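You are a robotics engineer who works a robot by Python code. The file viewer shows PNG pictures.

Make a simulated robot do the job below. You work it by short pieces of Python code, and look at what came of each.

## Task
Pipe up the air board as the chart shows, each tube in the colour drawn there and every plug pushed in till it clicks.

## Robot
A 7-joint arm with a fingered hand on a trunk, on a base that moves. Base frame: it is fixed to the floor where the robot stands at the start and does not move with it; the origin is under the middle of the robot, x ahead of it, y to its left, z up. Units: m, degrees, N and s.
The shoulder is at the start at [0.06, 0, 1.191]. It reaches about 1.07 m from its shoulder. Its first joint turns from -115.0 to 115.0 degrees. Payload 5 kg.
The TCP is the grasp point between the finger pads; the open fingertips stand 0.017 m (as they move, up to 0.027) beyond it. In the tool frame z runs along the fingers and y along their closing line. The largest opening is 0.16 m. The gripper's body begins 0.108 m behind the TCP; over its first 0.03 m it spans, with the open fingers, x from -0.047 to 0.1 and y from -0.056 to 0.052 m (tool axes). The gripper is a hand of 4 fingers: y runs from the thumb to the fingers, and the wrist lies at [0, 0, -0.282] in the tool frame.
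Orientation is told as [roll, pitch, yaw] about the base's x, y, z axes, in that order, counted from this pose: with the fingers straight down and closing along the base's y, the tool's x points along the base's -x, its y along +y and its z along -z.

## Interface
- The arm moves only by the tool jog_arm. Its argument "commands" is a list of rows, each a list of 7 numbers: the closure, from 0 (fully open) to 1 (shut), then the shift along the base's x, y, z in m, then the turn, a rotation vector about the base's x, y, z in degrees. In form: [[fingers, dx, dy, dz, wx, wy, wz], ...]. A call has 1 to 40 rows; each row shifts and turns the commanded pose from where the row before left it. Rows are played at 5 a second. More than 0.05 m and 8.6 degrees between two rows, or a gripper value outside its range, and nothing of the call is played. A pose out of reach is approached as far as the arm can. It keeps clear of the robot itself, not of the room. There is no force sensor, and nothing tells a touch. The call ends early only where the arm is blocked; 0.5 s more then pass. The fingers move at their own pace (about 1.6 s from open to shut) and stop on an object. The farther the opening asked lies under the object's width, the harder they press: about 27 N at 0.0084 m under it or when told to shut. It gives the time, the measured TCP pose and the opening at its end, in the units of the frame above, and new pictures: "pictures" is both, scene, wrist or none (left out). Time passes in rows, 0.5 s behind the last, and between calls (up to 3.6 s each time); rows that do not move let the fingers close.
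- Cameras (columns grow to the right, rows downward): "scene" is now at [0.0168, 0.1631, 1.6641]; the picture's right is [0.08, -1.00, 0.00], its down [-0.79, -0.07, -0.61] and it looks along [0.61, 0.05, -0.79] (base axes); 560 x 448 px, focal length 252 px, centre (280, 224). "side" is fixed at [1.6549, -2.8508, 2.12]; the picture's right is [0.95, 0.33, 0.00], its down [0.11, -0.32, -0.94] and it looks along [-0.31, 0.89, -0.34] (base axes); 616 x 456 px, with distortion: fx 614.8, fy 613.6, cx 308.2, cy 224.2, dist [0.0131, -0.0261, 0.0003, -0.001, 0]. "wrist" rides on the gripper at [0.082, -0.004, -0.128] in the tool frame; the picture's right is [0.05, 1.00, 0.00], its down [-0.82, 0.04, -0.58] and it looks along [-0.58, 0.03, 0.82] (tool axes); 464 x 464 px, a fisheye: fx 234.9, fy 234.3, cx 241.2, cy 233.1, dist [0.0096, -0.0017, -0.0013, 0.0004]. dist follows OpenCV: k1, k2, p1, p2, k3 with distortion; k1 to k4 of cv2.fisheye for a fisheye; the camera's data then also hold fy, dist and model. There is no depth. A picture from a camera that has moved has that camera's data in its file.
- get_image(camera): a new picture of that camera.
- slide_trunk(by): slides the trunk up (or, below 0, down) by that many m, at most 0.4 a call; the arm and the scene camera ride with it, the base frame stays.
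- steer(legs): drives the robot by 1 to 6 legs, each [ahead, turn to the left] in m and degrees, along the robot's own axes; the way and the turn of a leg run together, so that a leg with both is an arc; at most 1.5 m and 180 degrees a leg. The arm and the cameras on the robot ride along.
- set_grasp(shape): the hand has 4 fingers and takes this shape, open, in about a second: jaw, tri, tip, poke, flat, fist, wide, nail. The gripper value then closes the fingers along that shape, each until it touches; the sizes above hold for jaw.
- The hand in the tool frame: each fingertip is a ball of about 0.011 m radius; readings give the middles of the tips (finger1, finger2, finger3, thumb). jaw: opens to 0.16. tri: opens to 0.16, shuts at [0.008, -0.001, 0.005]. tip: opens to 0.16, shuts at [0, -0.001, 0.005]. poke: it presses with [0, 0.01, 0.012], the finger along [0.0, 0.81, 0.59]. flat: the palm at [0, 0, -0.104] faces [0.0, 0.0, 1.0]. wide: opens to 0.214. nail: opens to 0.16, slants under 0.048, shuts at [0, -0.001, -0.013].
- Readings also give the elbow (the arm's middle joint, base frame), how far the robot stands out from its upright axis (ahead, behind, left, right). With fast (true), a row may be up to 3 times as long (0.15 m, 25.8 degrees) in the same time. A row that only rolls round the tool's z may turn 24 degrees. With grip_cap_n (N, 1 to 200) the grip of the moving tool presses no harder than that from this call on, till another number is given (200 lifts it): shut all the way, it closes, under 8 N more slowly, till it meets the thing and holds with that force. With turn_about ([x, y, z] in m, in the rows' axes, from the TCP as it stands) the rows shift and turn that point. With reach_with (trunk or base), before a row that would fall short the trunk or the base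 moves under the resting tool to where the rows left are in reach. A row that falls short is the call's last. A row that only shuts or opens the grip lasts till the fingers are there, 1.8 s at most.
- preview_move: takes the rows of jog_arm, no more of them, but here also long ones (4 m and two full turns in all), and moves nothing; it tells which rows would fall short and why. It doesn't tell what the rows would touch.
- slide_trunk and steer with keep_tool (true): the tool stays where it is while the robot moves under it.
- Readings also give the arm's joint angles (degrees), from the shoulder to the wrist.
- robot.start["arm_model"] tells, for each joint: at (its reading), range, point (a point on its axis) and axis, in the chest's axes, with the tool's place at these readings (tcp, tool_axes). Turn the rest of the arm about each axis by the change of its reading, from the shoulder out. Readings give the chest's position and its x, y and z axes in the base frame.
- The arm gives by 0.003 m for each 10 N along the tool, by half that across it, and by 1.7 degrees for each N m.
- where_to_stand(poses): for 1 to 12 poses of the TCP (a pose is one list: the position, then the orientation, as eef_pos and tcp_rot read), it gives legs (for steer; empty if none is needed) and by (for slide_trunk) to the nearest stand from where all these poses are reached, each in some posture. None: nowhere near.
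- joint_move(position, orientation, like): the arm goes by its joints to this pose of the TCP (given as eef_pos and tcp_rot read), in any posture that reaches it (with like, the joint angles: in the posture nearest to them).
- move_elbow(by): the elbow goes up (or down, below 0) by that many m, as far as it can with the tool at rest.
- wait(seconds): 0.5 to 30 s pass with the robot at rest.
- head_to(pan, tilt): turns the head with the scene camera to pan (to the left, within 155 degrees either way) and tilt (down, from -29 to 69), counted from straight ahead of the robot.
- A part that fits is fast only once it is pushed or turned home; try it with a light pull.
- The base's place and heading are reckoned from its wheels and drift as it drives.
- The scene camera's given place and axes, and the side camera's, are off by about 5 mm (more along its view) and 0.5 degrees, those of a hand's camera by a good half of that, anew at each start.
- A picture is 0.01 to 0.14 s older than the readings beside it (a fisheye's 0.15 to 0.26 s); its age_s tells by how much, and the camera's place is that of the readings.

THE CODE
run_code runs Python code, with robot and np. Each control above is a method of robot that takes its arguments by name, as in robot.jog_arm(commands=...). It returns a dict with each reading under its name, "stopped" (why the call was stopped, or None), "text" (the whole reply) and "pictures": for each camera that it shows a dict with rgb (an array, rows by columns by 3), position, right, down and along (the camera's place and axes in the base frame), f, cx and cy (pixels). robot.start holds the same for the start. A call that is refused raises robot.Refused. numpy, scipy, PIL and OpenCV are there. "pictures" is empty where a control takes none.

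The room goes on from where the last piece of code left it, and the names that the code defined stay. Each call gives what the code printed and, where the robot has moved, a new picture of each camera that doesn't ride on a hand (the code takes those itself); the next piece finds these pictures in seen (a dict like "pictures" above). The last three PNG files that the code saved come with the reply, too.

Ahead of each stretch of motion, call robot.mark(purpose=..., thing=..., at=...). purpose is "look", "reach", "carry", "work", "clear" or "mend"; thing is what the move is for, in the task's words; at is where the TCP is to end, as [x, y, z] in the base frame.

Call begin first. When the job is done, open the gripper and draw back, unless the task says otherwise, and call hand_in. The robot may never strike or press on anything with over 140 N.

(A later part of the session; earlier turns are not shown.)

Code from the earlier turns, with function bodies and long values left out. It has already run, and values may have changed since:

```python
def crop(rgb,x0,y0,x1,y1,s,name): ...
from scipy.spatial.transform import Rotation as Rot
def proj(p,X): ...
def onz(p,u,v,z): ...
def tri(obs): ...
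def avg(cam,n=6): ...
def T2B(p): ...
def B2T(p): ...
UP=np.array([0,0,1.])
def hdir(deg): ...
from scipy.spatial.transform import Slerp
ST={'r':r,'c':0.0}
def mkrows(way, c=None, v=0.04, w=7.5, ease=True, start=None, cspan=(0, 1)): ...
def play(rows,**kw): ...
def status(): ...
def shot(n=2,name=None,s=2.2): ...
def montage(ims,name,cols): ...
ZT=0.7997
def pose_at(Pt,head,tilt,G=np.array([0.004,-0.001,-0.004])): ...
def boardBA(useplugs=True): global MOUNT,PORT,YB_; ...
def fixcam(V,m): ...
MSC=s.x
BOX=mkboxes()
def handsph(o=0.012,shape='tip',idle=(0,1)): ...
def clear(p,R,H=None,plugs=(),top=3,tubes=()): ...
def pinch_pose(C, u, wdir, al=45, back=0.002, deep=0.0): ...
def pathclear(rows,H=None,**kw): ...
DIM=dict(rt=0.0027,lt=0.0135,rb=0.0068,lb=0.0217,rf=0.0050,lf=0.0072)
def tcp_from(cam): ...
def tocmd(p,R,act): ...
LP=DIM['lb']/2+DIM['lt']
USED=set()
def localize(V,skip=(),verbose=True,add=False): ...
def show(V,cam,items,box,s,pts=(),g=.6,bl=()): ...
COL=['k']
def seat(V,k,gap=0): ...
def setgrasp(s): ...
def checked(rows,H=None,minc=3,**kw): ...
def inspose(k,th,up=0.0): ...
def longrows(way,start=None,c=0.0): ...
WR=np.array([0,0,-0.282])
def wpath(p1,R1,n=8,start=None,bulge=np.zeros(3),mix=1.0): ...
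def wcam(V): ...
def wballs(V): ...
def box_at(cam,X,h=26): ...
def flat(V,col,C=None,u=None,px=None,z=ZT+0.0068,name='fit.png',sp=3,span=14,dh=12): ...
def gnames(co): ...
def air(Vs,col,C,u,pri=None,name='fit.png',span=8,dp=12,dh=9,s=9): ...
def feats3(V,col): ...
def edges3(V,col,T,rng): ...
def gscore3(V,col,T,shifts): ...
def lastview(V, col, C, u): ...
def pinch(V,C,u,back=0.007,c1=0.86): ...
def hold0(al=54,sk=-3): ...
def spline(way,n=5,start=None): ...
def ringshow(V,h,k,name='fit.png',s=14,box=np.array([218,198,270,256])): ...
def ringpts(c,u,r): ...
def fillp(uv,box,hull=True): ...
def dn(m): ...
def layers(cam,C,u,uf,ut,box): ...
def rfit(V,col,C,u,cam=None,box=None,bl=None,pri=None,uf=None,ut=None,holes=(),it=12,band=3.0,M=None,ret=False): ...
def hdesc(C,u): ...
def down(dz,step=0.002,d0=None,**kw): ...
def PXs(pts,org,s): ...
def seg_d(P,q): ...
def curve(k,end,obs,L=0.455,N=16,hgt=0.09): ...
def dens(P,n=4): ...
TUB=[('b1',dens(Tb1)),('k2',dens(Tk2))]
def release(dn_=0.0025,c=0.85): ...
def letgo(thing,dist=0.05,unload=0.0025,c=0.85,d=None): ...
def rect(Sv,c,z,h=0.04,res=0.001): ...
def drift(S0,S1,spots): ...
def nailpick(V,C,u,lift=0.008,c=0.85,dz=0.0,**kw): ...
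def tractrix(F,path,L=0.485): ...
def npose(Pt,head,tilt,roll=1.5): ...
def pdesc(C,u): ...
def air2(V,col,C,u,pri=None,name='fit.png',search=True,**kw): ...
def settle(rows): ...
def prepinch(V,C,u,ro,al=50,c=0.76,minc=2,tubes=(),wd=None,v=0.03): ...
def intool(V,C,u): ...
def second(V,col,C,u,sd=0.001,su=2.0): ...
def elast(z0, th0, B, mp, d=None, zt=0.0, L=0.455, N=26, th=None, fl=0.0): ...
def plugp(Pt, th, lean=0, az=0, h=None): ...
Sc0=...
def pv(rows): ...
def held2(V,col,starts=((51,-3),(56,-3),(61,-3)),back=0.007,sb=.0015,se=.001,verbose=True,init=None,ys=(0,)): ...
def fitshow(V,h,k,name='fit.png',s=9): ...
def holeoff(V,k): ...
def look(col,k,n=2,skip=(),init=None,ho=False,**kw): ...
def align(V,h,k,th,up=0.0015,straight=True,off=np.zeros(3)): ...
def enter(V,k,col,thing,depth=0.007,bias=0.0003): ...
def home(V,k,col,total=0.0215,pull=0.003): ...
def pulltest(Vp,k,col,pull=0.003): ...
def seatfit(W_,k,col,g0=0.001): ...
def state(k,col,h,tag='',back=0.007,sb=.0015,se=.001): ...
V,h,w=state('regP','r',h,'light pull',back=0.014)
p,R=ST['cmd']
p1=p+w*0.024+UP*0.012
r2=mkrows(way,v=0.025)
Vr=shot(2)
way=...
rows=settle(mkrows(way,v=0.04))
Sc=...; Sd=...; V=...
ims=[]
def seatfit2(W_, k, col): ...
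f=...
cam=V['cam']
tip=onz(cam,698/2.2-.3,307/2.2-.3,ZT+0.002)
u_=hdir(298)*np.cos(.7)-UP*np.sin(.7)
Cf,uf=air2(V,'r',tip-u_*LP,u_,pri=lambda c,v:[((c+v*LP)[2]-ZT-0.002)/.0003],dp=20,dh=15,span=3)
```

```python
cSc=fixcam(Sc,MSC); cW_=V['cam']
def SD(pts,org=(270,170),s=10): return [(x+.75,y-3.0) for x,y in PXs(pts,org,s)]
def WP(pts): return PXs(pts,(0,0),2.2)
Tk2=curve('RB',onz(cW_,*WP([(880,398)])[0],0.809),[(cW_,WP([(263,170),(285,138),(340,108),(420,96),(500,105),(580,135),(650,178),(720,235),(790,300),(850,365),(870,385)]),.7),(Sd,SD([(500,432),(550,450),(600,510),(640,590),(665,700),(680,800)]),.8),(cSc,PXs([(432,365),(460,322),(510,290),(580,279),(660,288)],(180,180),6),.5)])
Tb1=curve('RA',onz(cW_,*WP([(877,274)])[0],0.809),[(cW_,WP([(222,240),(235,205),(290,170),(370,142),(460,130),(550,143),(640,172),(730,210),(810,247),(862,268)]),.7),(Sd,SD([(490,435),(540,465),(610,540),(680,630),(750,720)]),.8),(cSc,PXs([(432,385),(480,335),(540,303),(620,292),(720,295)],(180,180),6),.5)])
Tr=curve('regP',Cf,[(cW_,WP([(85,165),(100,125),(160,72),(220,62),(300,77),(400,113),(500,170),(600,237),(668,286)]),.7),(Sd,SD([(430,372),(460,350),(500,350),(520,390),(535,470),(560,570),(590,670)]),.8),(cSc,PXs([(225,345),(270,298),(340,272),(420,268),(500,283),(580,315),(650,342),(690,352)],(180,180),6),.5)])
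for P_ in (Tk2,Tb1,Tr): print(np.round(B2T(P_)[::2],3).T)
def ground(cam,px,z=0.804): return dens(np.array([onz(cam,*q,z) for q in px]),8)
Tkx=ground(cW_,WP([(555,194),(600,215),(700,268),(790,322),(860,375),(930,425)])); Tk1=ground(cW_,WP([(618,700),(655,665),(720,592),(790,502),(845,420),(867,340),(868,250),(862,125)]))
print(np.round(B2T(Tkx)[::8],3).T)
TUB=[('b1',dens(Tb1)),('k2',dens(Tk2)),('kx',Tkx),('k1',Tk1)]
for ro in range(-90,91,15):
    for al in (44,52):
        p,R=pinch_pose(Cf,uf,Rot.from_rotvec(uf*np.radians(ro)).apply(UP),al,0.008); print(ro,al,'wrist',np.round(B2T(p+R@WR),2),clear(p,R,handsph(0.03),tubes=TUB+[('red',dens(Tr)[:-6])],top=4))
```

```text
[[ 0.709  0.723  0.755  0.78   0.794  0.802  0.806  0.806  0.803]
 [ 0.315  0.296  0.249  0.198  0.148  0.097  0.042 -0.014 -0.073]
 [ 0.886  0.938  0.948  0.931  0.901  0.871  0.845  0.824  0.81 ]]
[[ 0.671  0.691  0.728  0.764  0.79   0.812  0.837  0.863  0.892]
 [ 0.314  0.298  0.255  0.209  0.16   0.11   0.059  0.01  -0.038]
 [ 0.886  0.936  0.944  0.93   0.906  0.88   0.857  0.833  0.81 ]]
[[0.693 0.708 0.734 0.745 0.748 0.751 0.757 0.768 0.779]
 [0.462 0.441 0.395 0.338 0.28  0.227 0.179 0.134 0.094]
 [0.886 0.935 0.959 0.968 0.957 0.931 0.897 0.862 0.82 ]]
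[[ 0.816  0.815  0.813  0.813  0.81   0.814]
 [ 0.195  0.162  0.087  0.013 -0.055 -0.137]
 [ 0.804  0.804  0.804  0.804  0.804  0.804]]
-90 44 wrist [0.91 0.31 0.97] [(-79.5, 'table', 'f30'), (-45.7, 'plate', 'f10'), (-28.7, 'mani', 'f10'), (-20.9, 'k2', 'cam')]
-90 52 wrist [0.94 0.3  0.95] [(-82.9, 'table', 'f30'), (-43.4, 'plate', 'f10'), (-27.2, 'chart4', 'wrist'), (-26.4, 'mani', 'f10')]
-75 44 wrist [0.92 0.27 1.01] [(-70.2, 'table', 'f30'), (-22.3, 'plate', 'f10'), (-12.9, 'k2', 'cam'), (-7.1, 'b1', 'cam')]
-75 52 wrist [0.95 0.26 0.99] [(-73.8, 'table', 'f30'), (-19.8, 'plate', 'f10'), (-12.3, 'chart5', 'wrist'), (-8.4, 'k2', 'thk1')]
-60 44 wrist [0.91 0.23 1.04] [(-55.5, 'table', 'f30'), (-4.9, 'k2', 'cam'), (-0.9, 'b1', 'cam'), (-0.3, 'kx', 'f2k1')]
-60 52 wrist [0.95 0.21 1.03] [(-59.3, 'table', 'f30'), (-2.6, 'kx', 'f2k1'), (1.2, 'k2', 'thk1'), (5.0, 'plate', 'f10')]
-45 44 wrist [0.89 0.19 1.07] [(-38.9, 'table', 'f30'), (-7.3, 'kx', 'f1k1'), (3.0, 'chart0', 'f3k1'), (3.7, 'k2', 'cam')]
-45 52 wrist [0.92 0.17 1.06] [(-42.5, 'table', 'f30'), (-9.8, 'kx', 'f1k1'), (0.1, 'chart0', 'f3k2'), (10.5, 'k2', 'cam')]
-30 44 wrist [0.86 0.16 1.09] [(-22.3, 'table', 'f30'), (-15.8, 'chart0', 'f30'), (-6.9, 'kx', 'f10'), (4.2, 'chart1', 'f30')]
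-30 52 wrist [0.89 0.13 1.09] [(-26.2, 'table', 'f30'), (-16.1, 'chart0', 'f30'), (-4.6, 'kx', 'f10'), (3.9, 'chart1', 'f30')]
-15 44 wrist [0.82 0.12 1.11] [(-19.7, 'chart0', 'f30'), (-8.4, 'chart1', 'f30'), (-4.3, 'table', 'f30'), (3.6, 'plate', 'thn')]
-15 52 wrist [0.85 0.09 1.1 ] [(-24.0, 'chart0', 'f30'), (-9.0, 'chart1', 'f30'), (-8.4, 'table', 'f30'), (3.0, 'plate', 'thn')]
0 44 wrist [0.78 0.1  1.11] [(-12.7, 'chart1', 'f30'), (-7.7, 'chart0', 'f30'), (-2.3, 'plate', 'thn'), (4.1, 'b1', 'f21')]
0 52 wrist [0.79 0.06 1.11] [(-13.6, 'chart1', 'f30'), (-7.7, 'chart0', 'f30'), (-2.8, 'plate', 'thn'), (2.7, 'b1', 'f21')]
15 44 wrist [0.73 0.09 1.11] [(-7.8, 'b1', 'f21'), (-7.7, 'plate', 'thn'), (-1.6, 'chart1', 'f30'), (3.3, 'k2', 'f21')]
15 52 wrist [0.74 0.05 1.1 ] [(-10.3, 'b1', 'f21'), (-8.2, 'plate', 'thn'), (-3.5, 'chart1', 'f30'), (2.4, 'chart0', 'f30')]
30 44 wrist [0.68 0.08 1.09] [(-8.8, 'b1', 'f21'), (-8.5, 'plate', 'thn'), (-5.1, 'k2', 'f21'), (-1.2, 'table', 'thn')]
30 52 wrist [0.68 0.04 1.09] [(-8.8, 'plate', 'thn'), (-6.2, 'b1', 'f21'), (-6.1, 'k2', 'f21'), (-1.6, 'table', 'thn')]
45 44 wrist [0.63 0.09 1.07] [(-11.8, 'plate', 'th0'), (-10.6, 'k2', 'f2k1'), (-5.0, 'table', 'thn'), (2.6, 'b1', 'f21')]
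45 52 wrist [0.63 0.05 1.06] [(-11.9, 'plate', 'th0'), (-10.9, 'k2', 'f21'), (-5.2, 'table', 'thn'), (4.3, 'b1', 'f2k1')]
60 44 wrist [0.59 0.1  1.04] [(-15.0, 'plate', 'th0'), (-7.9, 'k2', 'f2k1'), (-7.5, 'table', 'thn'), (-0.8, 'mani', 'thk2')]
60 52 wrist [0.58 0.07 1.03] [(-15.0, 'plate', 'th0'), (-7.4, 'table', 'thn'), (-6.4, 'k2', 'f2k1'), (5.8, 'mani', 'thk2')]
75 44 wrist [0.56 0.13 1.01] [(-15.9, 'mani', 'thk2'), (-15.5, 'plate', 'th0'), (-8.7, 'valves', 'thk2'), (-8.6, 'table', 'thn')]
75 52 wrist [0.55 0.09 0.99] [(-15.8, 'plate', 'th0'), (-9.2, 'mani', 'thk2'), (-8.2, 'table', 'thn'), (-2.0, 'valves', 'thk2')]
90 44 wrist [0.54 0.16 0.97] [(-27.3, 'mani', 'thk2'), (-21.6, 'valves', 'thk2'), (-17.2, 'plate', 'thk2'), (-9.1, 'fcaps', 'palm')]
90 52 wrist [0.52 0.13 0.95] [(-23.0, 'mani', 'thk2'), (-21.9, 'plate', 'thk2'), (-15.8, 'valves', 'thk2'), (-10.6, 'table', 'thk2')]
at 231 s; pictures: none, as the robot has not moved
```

```python
c1=tri([(cW_,*WP([(731,165)])[0]),(Sd,*SD([(826,738)])[0])])[0]; print('bottom right',B2T(c1),B2T(onz(cW_,*WP([(731,165)])[0],ZT+.002)))
print('bottom left',B2T(onz(cW_,*WP([(249,49)])[0],ZT+.002)),B2T(onz(cSc,*PXs([(230,245)],(180,180),6)[0],ZT+.002)))
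top=tri([(fixcam(Sc0,MSC),306.2,161.2),(Sd,*SD([(1083,308)])[0])])[0]; print('top right',B2T(top))
print('edge pt',B2T(tri([(cW_,*WP([(811,8)])[0]),(Sd,*SD([(890,630)])[0])])[0]))
print('plate corner',B2T(onz(cW_,*WP([(718,348)])[0],.811)),B2T(onz(cW_,*WP([(580,280)])[0],.811)))
```

```text
bottom right [0.9076 0.0962 0.8059] [0.9109 0.0957 0.8017]
bottom left [0.8792 0.5175 0.8017] [0.8779 0.5151 0.8017]
top right [1.0718 0.1051 1.092 ]
edge pt [0.9729 0.1043 0.9219]
plate corner [0.7638 0.0558 0.811 ] [0.7614 0.1535 0.811 ]
at 231 s; pictures: none, as the robot has not moved
```

```python
for k in [k for k in BOX if k.startswith('chart')]: del BOX[k]
CH0=np.array([0.909,0.096,0.801]); CHu=np.array([-0.031,0.42,0]); CHu/=np.linalg.norm(CHu); CHv=np.array([0.163,0.012,0.29]); CHv-=CHu*(CHv@CHu); CHv/=np.linalg.norm(CHv); CHn=np.cross(CHv,CHu); CHn*=-np.sign(CHn[0])
_clear=clear
def clear(p,R,H=None,plugs=(),top=3,tubes=()):
    H=H or handsph(); out=_clear(p,R,H,plugs,99,tubes); nm,X,r=H; W=B2T(p+X@R.T)-CH0; s,t,n=W@CHu,W@CHv,W@CHn
    d=np.stack([np.maximum(-s,s-0.425),np.maximum(-t,t-0.335),n],1); D=np.linalg.norm(np.maximum(d,0),axis=1)+np.minimum(d.max(1),0)-r; i=D.argmin()
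    return sorted(out+[(round(float(D[i])*1e3,1),'chart',nm[i])])[:top]
for bk in (0.009,0.012):
  for ro in (-9,-5,0,5):
    for al in (46,52):
        p,R=pinch_pose(Cf,uf,Rot.from_rotvec(uf*np.radians(ro)).apply(UP),al,bk); print(bk,ro,al,clear(p,R,handsph(0.022),tubes=TUB+[('red',dens(Tr)[:-6])],top=5))
```

```text
0.009 -9 46 [(1.3, 'plate', 'thn'), (2.7, 'table', 'f30'), (4.2, 'chart', 'f30'), (7.6, 'b1', 'f12'), (7.7, 'k2', 'f12')]
0.009 -9 52 [(-0.4, 'table', 'f30'), (1.0, 'plate', 'thn'), (2.3, 'chart', 'f30'), (8.4, 'b1', 'f21'), (9.4, 'kx', 'f20')]
0.009 -5 46 [(-0.0, 'plate', 'thn'), (5.6, 'b1', 'f21'), (6.7, 'chart', 'f30'), (7.1, 'k2', 'f12'), (7.5, 'table', 'f30')]
0.009 -5 52 [(-0.4, 'plate', 'thn'), (4.4, 'table', 'f30'), (4.7, 'b1', 'f21'), (4.8, 'chart', 'f30'), (8.9, 'kx', 'f2n')]
0.009 0 46 [(-1.7, 'plate', 'thn'), (1.4, 'b1', 'f21'), (7.2, 'k2', 'f12'), (8.4, 'kx', 'f2n'), (9.6, 'table', 'thn')]
0.009 0 52 [(-2.1, 'plate', 'thn'), (0.1, 'b1', 'f21'), (8.4, 'kx', 'f2n'), (8.6, 'chart', 'f30'), (9.2, 'table', 'thn')]
0.009 5 46 [(-3.3, 'plate', 'thn'), (-3.0, 'b1', 'f21'), (7.1, 'k2', 'f21'), (8.0, 'table', 'thn'), (8.7, 'kx', 'f2n')]
0.009 5 52 [(-4.0, 'b1', 'f21'), (-3.7, 'plate', 'thn'), (7.3, 'k2', 'f21'), (7.6, 'table', 'thn'), (8.5, 'kx', 'f2n')]
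0.012 -9 46 [(3.5, 'plate', 'thn'), (4.8, 'table', 'f30'), (5.8, 'chart', 'f30'), (7.8, 'k2', 'f12'), (7.9, 'b1', 'f12')]
0.012 -9 52 [(1.7, 'table', 'f30'), (3.1, 'plate', 'thn'), (3.9, 'chart', 'f30'), (8.2, 'b1', 'f21'), (11.3, 'kx', 'f2n')]
0.012 -5 46 [(2.1, 'plate', 'thn'), (5.2, 'b1', 'f21'), (7.2, 'k2', 'f12'), (8.3, 'chart', 'f30'), (9.7, 'table', 'f30')]
0.012 -5 52 [(1.7, 'plate', 'thn'), (4.7, 'b1', 'f21'), (6.4, 'chart', 'f30'), (6.5, 'table', 'f30'), (10.6, 'kx', 'f2n')]
0.012 0 46 [(0.5, 'plate', 'thn'), (0.9, 'b1', 'f21'), (7.3, 'k2', 'f12'), (10.0, 'kx', 'f2n'), (11.8, 'table', 'thn')]
0.012 0 52 [(0.0, 'plate', 'thn'), (0.2, 'b1', 'f21'), (9.9, 'k2', 'f21'), (10.2, 'chart', 'f30'), (10.2, 'kx', 'f2n')]
0.012 5 46 [(-2.9, 'b1', 'f21'), (-1.2, 'plate', 'thn'), (6.5, 'k2', 'f21'), (10.1, 'table', 'thn'), (10.3, 'kx', 'f2n')]
0.012 5 52 [(-3.9, 'b1', 'f21'), (-1.6, 'plate', 'thn'), (6.4, 'k2', 'f21'), (9.7, 'table', 'thn'), (10.3, 'kx', 'f2n')]
at 231 s; pictures: none, as the robot has not moved
```

```python
RO=-4; AL=49; BK=0.0105
pp,Rp=pinch_pose(Cf,uf,Rot.from_rotvec(uf*np.radians(RO)).apply(UP),AL,BK)
pre=(pp+T2B([-0.026,-0.008,0.052]),Rp)
way=spline([pose_at([0.70,0.09,0.965],272,-17),(pp+T2B([-0.032,-0.012,0.095]),Rp),pre])
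rows=settle(mkrows(way,0.87,v=0.035,w=7.5))
print(clear(*pre,handsph(0.021,idle=(0,)),tubes=TUB+[('red',dens(Tr))],top=5))
if checked(rows,H=handsph(0.024,idle=(0,)),plugs=USED,tubes=TUB+[('red',dens(Tr))],minc=0):
    play(rows); status(); V1=shot(2,'w.png')
```

```text
[(5.0, 'k2', 'f21'), (10.3, 'b1', 'f21'), (16.1, 'red', 'f2n'), (48.8, 'rcaps', 'f20'), (51.5, 'plate', 'f2n')]
rows 17 clear ((4.2, 'k2', 'f21'), 15) every row is in reach
t 235.4 tcp [0.6561 0.3795 0.8823] T [0.7522 0.093  0.8823] rot [-2.6, 4.6, -42.8] open 0.0216 | meas-cmd mm [-1.8  0.7 -1.1] deg [0.31 0.01 0.09] q [-17.4, 60.0, -12.3, 86.6, 10.7, 46.5, -43.9]
at 235 s; pictures: scene, side, w.png
```

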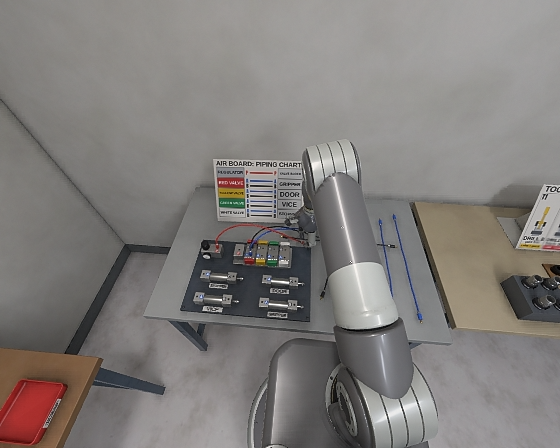

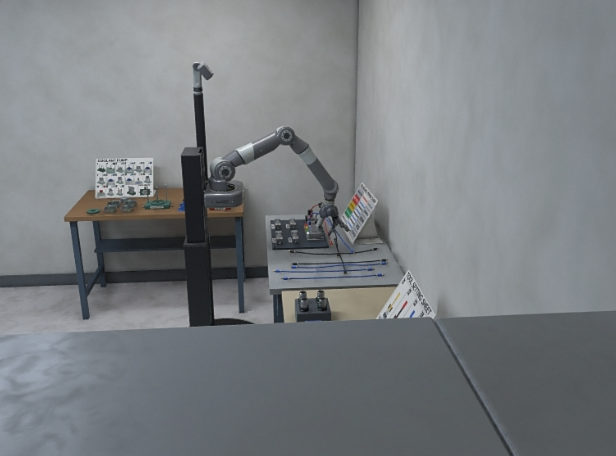

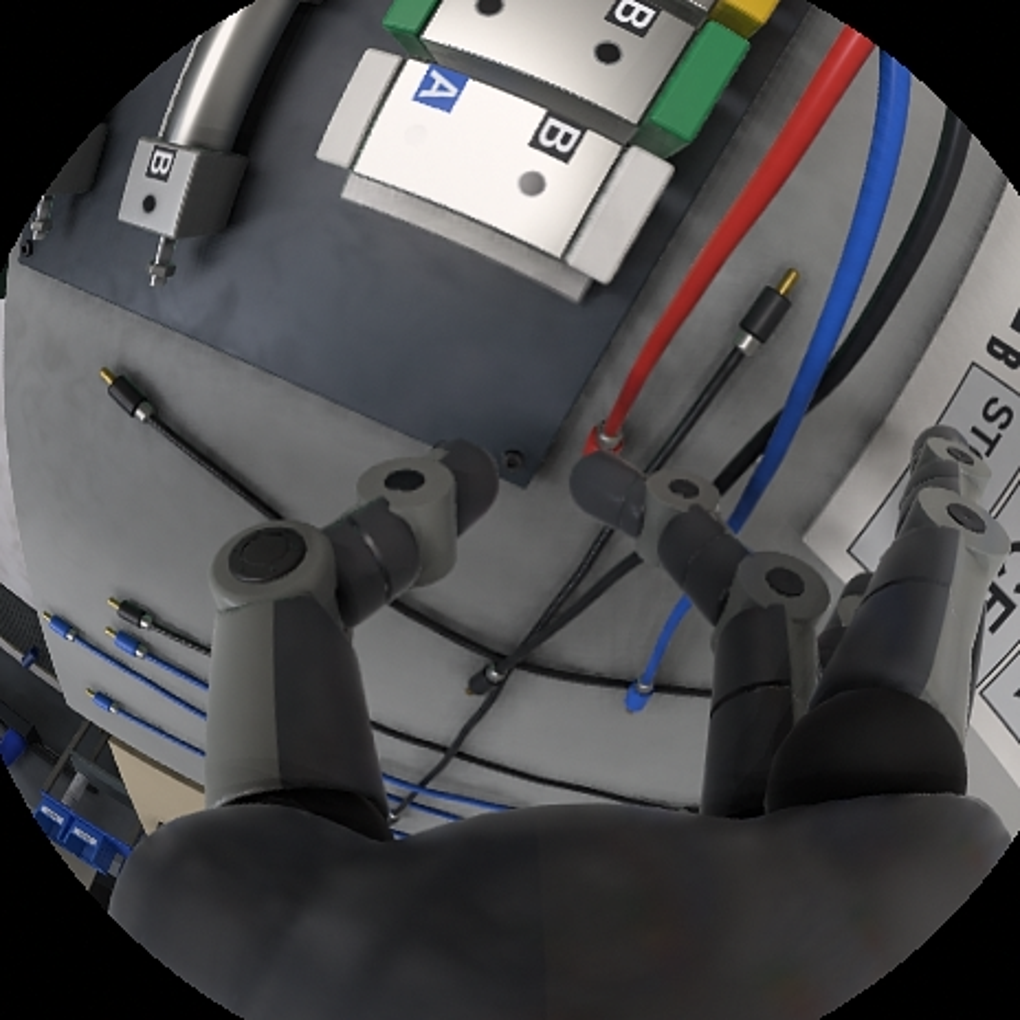

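```python
localize(V1,skip=('WA','WB')); cam=V1['cam']; COL[0]='r'
C1,u1=air([V1],'r',Cf,uf,name=None,span=5,dp=4,dh=6,pri=lambda c,v:np.r_[(np.linalg.norm(c-cam['position'])-np.linalg.norm(Cf-cam['position']))/.0005,np.degrees(v-uf)/2])
Fe=lambda C,u:C-u*0.0165
X,e=tri([(cam,*proj(cam,Fe(C1,u1))),(V['cam'],*proj(V['cam'],Fe(Cf,uf)))]); print('ferrule',B2T(X),B2T(Fe(Cf,uf)),e)
montage([show(V1,cam,[(Cf,uf)],box_at(cam,Cf,26),12),show(V1,cam,[(C1,u1)],box_at(cam,Cf,26),12)],'fit.png',2)
```

```text
loc {'GB': [0.0, 0.0], 'doB': [-0.1, -0.0]} dv [ 0.45  0.25  0.69 -0.    0.09 -0.07]
air: T [0.7811 0.0934 0.8188] head 314.0 pitch 46.4 score 20 rms 0.35 n 49 [0.3 0.4 0.5 0.8 1.6]
ferrule [0.7778 0.1033 0.8285] [0.7768 0.1034 0.8308] [array([0. , 0.1]), array([-0.1,  0. ])]
at 235 s; pictures: fit.png
```

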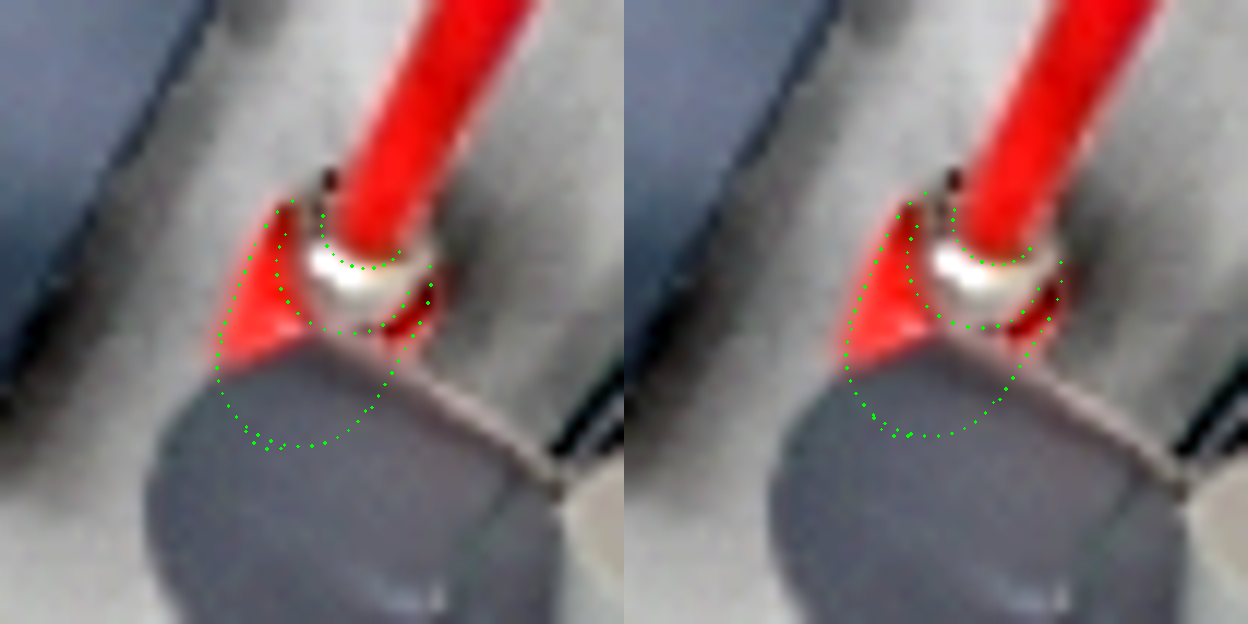

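```python
Cf=Cf+T2B([0.0004,0.0002,-0.0006]); pp,Rp=pinch_pose(Cf,uf,Rot.from_rotvec(uf*np.radians(RO)).apply(UP),AL,BK)
pc,Rc=tocmd(pp,Rp,tcp_from(V1['cam']))
way=spline([(pc+T2B([-0.018,-0.008,0.038]),Rc),(pc+T2B([-0.002,-0.003,0.028]),Rc),(pc+T2B([0,0,0.012]),Rc),(pc+UP*0.001,Rc)])
rows=settle(mkrows(way,0.87,v=0.012))
PL=np.array([Cf+uf*s+e*0.004 for s in np.linspace(-.018,.011,8) for e in (UP*.7,np.cross(uf,UP)/.71,-np.cross(uf,UP)/.71)])
print(pathclear(rows,H=handsph(0.021,idle=(0,)),tubes=[('red',dens(Tr)),('plug',PL)]),pv(rows))
play(rows); status(); V2=shot(3,'w.png'); localize(V2,skip=('WA','WB'))
Cf2,uf2=second(V2,'r',Cf,uf)
```

```text
((1.5, 'plate', 'thn'), 6) every row is in reach
t 237.2 tcp [0.6774 0.3961 0.8318] T [0.7783 0.0999 0.8318] rot [-2.6, 4.6, -42.8] open 0.0225 | meas-cmd mm [-1.9  0.4 -0.6] deg [0.51 0.15 0.16] q [-17.6, 69.0, -13.2, 76.5, 12.4, 48.3, -44.3]
loc {} dv [0. 0. 0. 0. 0. 0.]
in tool: alpha 49.3 skew -0.2 | e 1.1 back 11.9 y -0.7
air: T [0.7855 0.0928 0.8194] head 315.2 pitch 45.7 score -3 rms 0.39 n 54 [0.2 0.2 0.3 0.7 0.8]
air2: T [0.7866 0.0923 0.8172] head 317.3 pitch 47.5 cost 220 n 556 dist 0.1704
in tool: alpha 47.2 skew 1.9 | e -0.6 back 14.5 y 3.3
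air2: T [0.7882 0.0961 0.8185] head 314.2 pitch 46.0 cost 174 n 565 dist 0.1680
in tool: alpha 48.6 skew -0.3 | e 0.8 back 11.5 y 6.8
at 238 s; pictures: scene, side, w.png, fit.png
```

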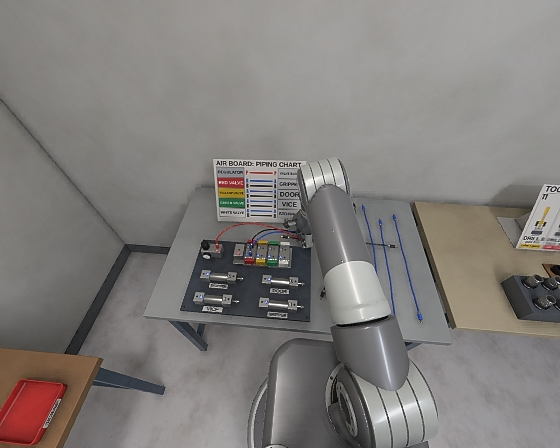

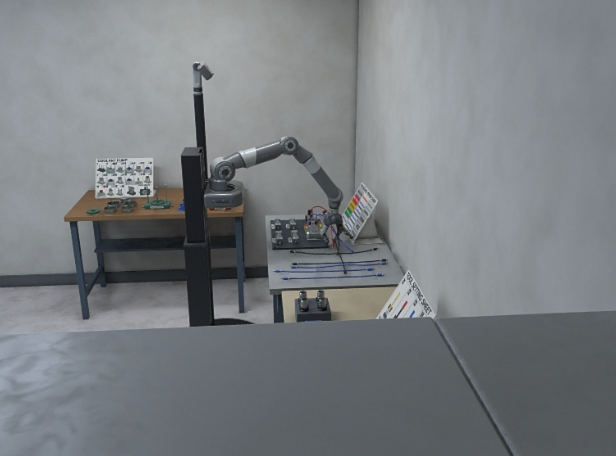

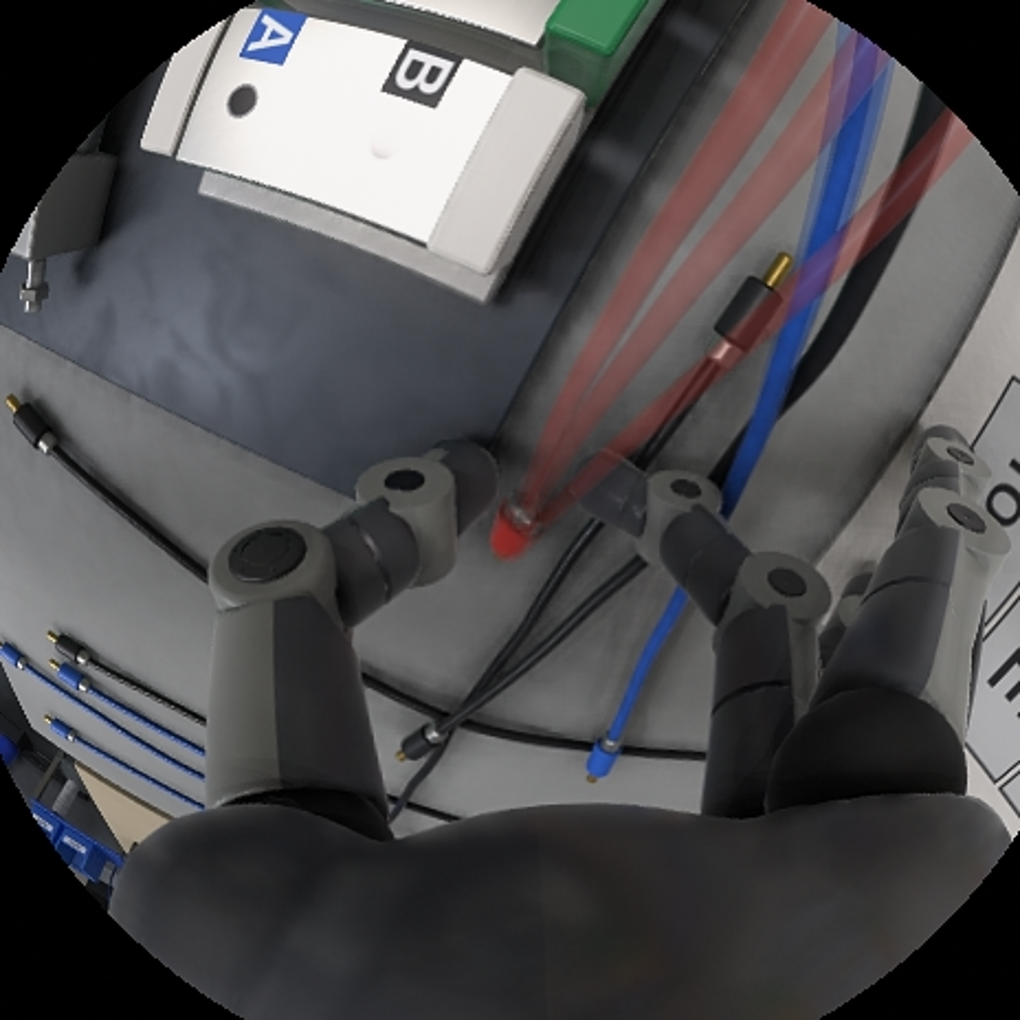

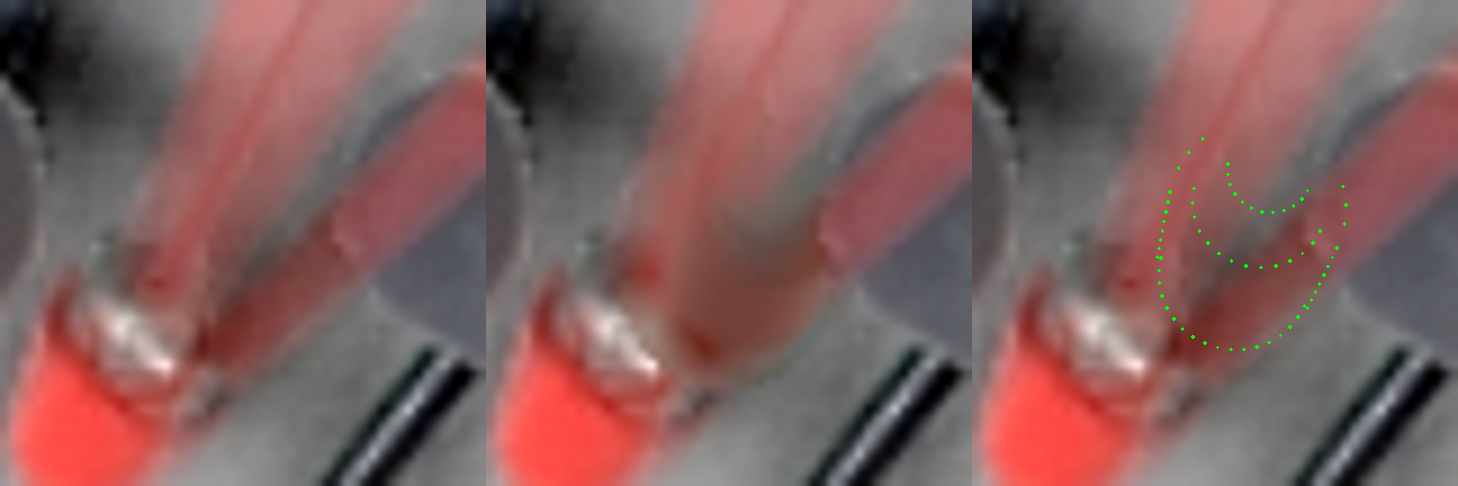

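```python
V2=shot(1); V3=shot(1,'w.png'); print(np.abs(V2['rgb'].astype(int)-V3['rgb']).mean())
Sd=avg('side',3); crop(Sd['rgb'],290,190,380,270,12,'sd.png')
```

```text
1.8097890036662703
at 244 s; pictures: w.png, sd.png
```

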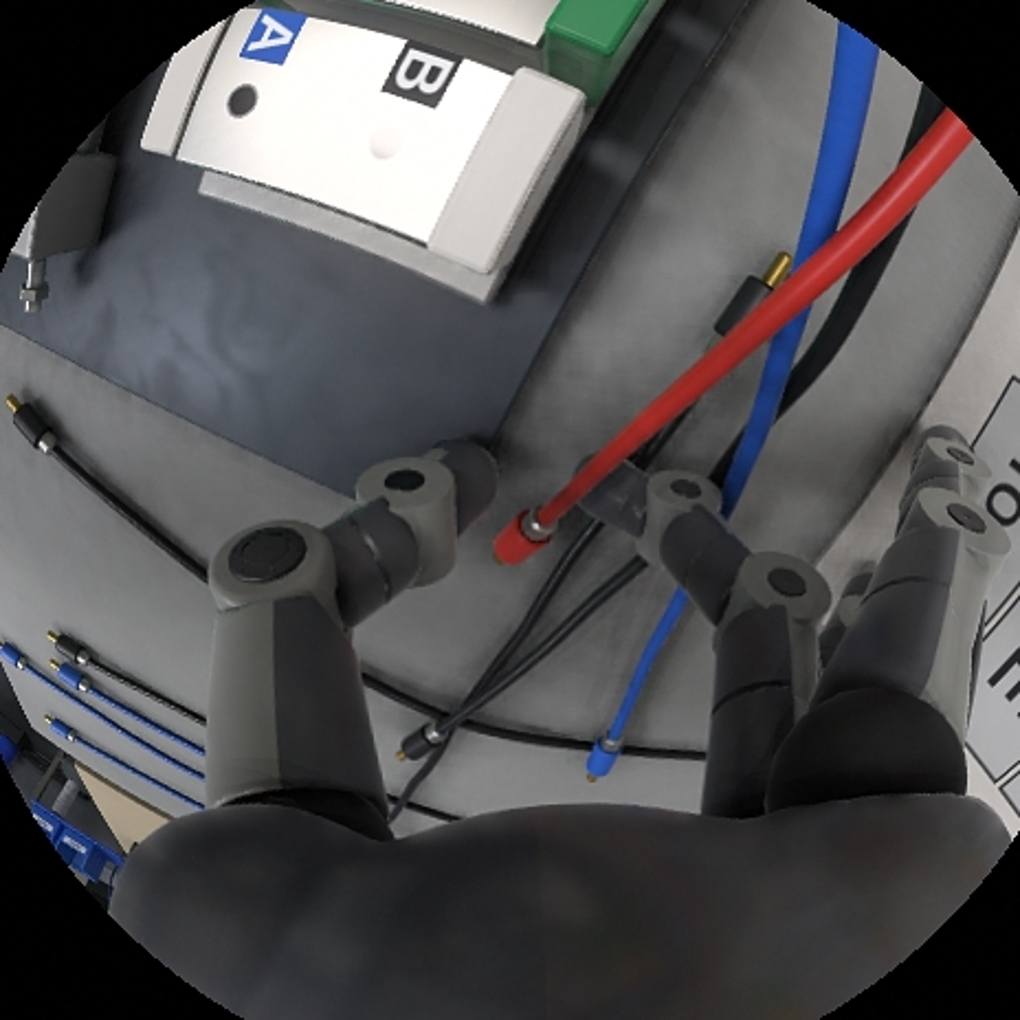

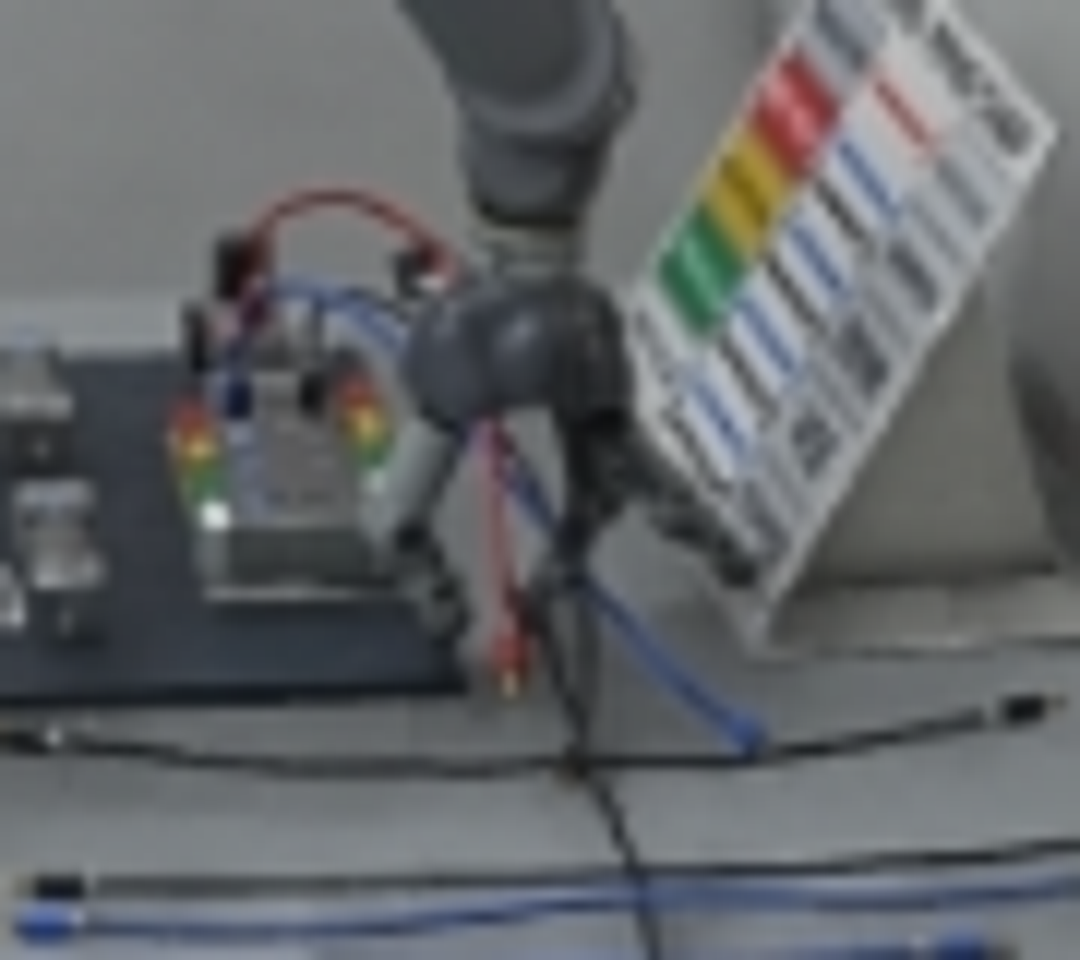

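```python
V2=shot(2); cam=wcam(V2); tip=onz(cam,*WP([(498,558)])[0],ZT+0.002); print(B2T(tip))
u_=hdir(292)*np.cos(.7)-UP*np.sin(.7); onfloor=lambda c,v:[((c+v*LP)[2]-ZT-0.002)/.0004]
C_,u_=air([V2],'r',tip-u_*LP,u_,name=None,span=3,dp=16,dh=15,pri=onfloor)
Cf,uf=air2(V2,'r',C_,u_,pri=onfloor,search=False); intool(V2,Cf,uf)
air2(V2,'r',Cf,uf,search=False,name=None)
for ro in (-8,-4,0,4):
    for al in (46,52):
        p,R=pinch_pose(Cf,uf,Rot.from_rotvec(uf*np.radians(ro)).apply(UP),al,0.009); print(ro,al,clear(p,R,handsph(0.022),tubes=TUB[2:],top=4))
```

```text
[0.787  0.0518 0.8017]
air: T [0.7881 0.0723 0.814 ] head 290.1 pitch 30.0 score 41 rms 0.46 n 82 [0.2 0.3 0.5 0.4 0.5]
air2: T [0.788  0.0729 0.8145] head 291.0 pitch 31.1 cost 465 n 749 dist 0.1821
in tool: alpha 59.9 skew -20.9 | e -5.4 back 29.8 y 7.8
air2: T [0.7876 0.0738 0.816 ] head 291.1 pitch 31.3 cost 468 n 760 dist 0.1803
-8 46 [(-10.1, 'table', 'f10'), (-8.5, 'chart', 'f10'), (-3.9, 'plate', 'thn'), (-1.7, 'kx', 'f20')]
-8 52 [(-7.2, 'chart', 'f10'), (-7.0, 'table', 'f10'), (-3.9, 'plate', 'thn'), (-1.7, 'kx', 'f20')]
-4 46 [(-5.7, 'chart', 'f10'), (-4.5, 'table', 'f10'), (-3.1, 'plate', 'thn'), (-0.7, 'kx', 'f20')]
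-4 52 [(-4.1, 'chart', 'f10'), (-3.1, 'plate', 'thn'), (-1.4, 'table', 'f10'), (-1.0, 'kx', 'f2n')]
0 46 [(-3.3, 'plate', 'th0'), (-2.3, 'chart', 'f10'), (-0.5, 'kx', 'f2n'), (1.3, 'table', 'f10')]
0 52 [(-3.2, 'plate', 'th0'), (-0.8, 'kx', 'f2n'), (-0.5, 'chart', 'f10'), (3.0, 'table', 'thn')]
4 46 [(-4.5, 'plate', 'th0'), (-1.2, 'kx', 'f2n'), (1.2, 'table', 'thn'), (1.6, 'chart', 'f10')]
4 52 [(-4.5, 'plate', 'th0'), (0.4, 'kx', 'f2n'), (1.4, 'table', 'thn'), (3.7, 'chart', 'f10')]
at 247 s; pictures: fit.png
```

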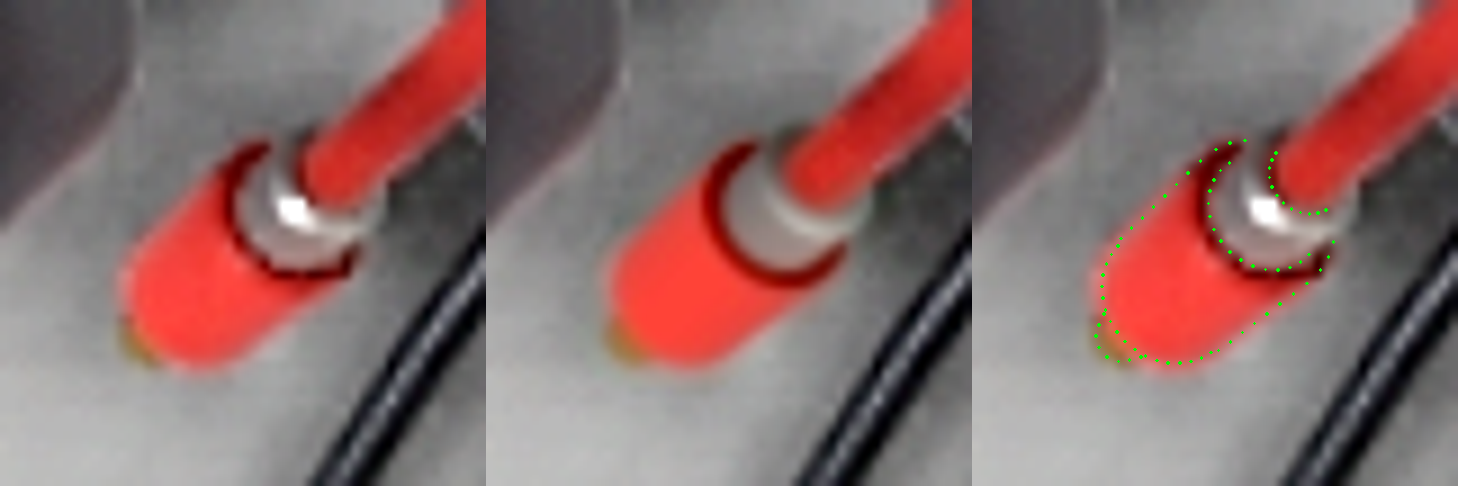

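```python
_handsph=handsph
def handsph(o=0.012,shape='tip',idle=(0,1)):
    nm,X,r=_handsph(o,shape,idle); nm=list(nm); X=list(X); r=list(r)
    for n_,x in (('f1n',.03),('f3n',-.03)):
        for i,q in ((0,(.1375,-.016)),(1,(.109,.009))):
            if i in idle: nm.append(n_); X.append(np.array([x,*q])); r.append(.003)
    return nm,np.array(X),np.array(r)
res=[]
for bk in (0.012,0.014):
  for ro in (0,3,6,9):
    for al in (50,55):
      for sk in (0,-5,-9):
        v=Rot.from_rotvec(UP*np.radians(sk)).apply(uf); p,R=pinch_pose(Cf-uf*bk+v*bk,v,Rot.from_rotvec(v*np.radians(ro)).apply(UP),al,bk); p=p+R[:,1]*0.002
        c=dict((b,(a,n)) for a,b,n in clear(p,R,handsph(0.019),top=9)); res.append((min(c['chart'][0]-4,c['plate'][0],c['table'][0]),bk,ro,al,sk,c['chart'],c['plate'],c['table']))
for r_ in sorted(res,reverse=True)[:10]: print(r_)
```

```text
(0.2, 0.014, 3, 55, -9, (4.8, 'f10'), (0.2, 'th0'), (4.7, 'thn'))
(-0.5, 0.014, 6, 55, -9, (9.8, 'f10'), (-0.5, 'th0'), (3.7, 'thn'))
(-0.5, 0.014, 6, 50, -9, (7.5, 'f10'), (-0.5, 'th0'), (3.4, 'thn'))
(-0.6, 0.014, 6, 55, -5, (6.1, 'f10'), (-0.6, 'th0'), (3.7, 'thn'))
(-0.6, 0.014, 6, 50, -5, (4.1, 'f10'), (-0.6, 'th0'), (3.4, 'thn'))
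(-0.7, 0.012, 3, 55, -9, (5.5, 'f10'), (-0.7, 'th0'), (3.7, 'thn'))
(-0.7999999999999998, 0.012, 3, 50, -9, (3.2, 'f10'), (-0.7, 'th0'), (3.4, 'thn'))
(-0.8, 0.014, 6, 55, 0, (4.9, 'f1n'), (-0.8, 'th0'), (3.7, 'thn'))
(-0.8999999999999999, 0.014, 6, 50, 0, (3.1, 'f1n'), (-0.8, 'th0'), (3.4, 'thn'))
(-1.0, 0.014, 9, 55, -9, (15.0, 'f10'), (-1.0, 'th0'), (2.8, 'thn'))
at 247 s; pictures: none, as the robot has not moved
```

```python
BK=0.0135
v=Rot.from_rotvec(UP*np.radians(-4)).apply(uf); p,R=pinch_pose(Cf-uf*BK+v*BK,v,Rot.from_rotvec(v*np.radians(6)).apply(UP),52,BK); p=p+R[:,1]*0.0015
pc,Rc=tocmd(p,R,tcp_from(wcam(V2))); p0,Ra=ST['cmd']
Rm=Slerp([0,1],Rot.from_matrix([Ra,Rc]))(0.7).as_matrix()
rows=settle(mkrows(spline([((p0+pc)/2+UP*0.004+T2B([-0.001,0,0]),Rm),(pc+UP*0.0012,Rc)]),0.88,v=0.007,w=5))
pp_,RR=ST['cmd']
for row in rows:
    pp_=pp_+row[1:4]; RR=Rot.from_rotvec(np.radians(row[4:7])).as_matrix()@RR; print(clear(pp_,RR,handsph(0.02,idle=(0,)),top=3))
```

```text
[(1.9, 'plate', 'thn'), (5.9, 'chart', 'f3n'), (11.0, 'table', 'f2n')]
[(2.7, 'plate', 'thn'), (7.2, 'chart', 'f3n'), (12.4, 'table', 'f2n')]
[(3.1, 'plate', 'thn'), (9.1, 'chart', 'f3n'), (13.5, 'table', 'f2n')]
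[(2.9, 'plate', 'thn'), (13.5, 'chart', 'f3n'), (14.0, 'table', 'f2n')]
[(2.0, 'plate', 'thn'), (12.9, 'chart', 'f1n'), (13.3, 'table', 'thn')]
[(0.3, 'plate', 'thn'), (10.7, 'chart', 'f1n'), (11.6, 'table', 'thn')]
[(-2.3, 'plate', 'thn'), (8.3, 'chart', 'f1n'), (9.0, 'table', 'thn')]
[(-1.2, 'plate', 'thn'), (5.8, 'table', 'thn'), (6.0, 'chart', 'f1n')]
[(-1.1, 'plate', 'th0'), (4.1, 'table', 'thn'), (6.3, 'chart', 'f1n')]
[(-1.1, 'plate', 'th0'), (4.1, 'table', 'thn'), (6.3, 'chart', 'f1n')]
at 247 s; pictures: none, as the robot has not moved
```

```python
pc=pc+Rc[:,1]*0.0012
rows=settle(mkrows(spline([((p0+pc)/2+UP*0.005+T2B([0.002,0,0]),Rm),(pc+UP*0.0075,Rc),(pc+UP*0.0012,Rc)]),0.885,v=0.008,w=5.5))
print(pathclear(rows,H=handsph(0.019,idle=(0,))))
play(rows); status(); V2=shot(1); V3=shot(1,'w.png'); print(np.abs(V2['rgb'].astype(int)-V3['rgb']).mean())
C_,u_=air([V3],'r',Cf,uf,name=None,span=12,dp=12,dh=15,pri=onfloor)
Cf2,uf2=air2(V3,'r',C_,u_,pri=onfloor,search=False); intool(V3,Cf2,uf2)
```

```text
((-6.4, 'plate', 'thn'), 2)
t 249.3 tcp [0.694  0.3855 0.8277] T [0.7895 0.0837 0.8277] rot [5.5, -7.3, -76.4] open 0.0191 | meas-cmd mm [-1.6  0.  -0.1] deg [ 0.11 -0.17  0.52] q [-32.1, 71.0, -28.1, 81.6, 23.0, 38.7, -6.7]
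4.7454202586206895
air: T [0.7874 0.0699 0.8143] head 288.4 pitch 31.2 score 29 rms 0.45 n 58 [0.2 0.5 0.5 0.5 0.6]
air2: T [0.7875 0.0703 0.8143] head 288.3 pitch 31.4 cost 417 n 506 dist 0.1707
in tool: alpha 51.1 skew 0.7 | e 0.6 back 14.9 y -2.8
at 249 s; pictures: scene, side, w.png, fit.png
```

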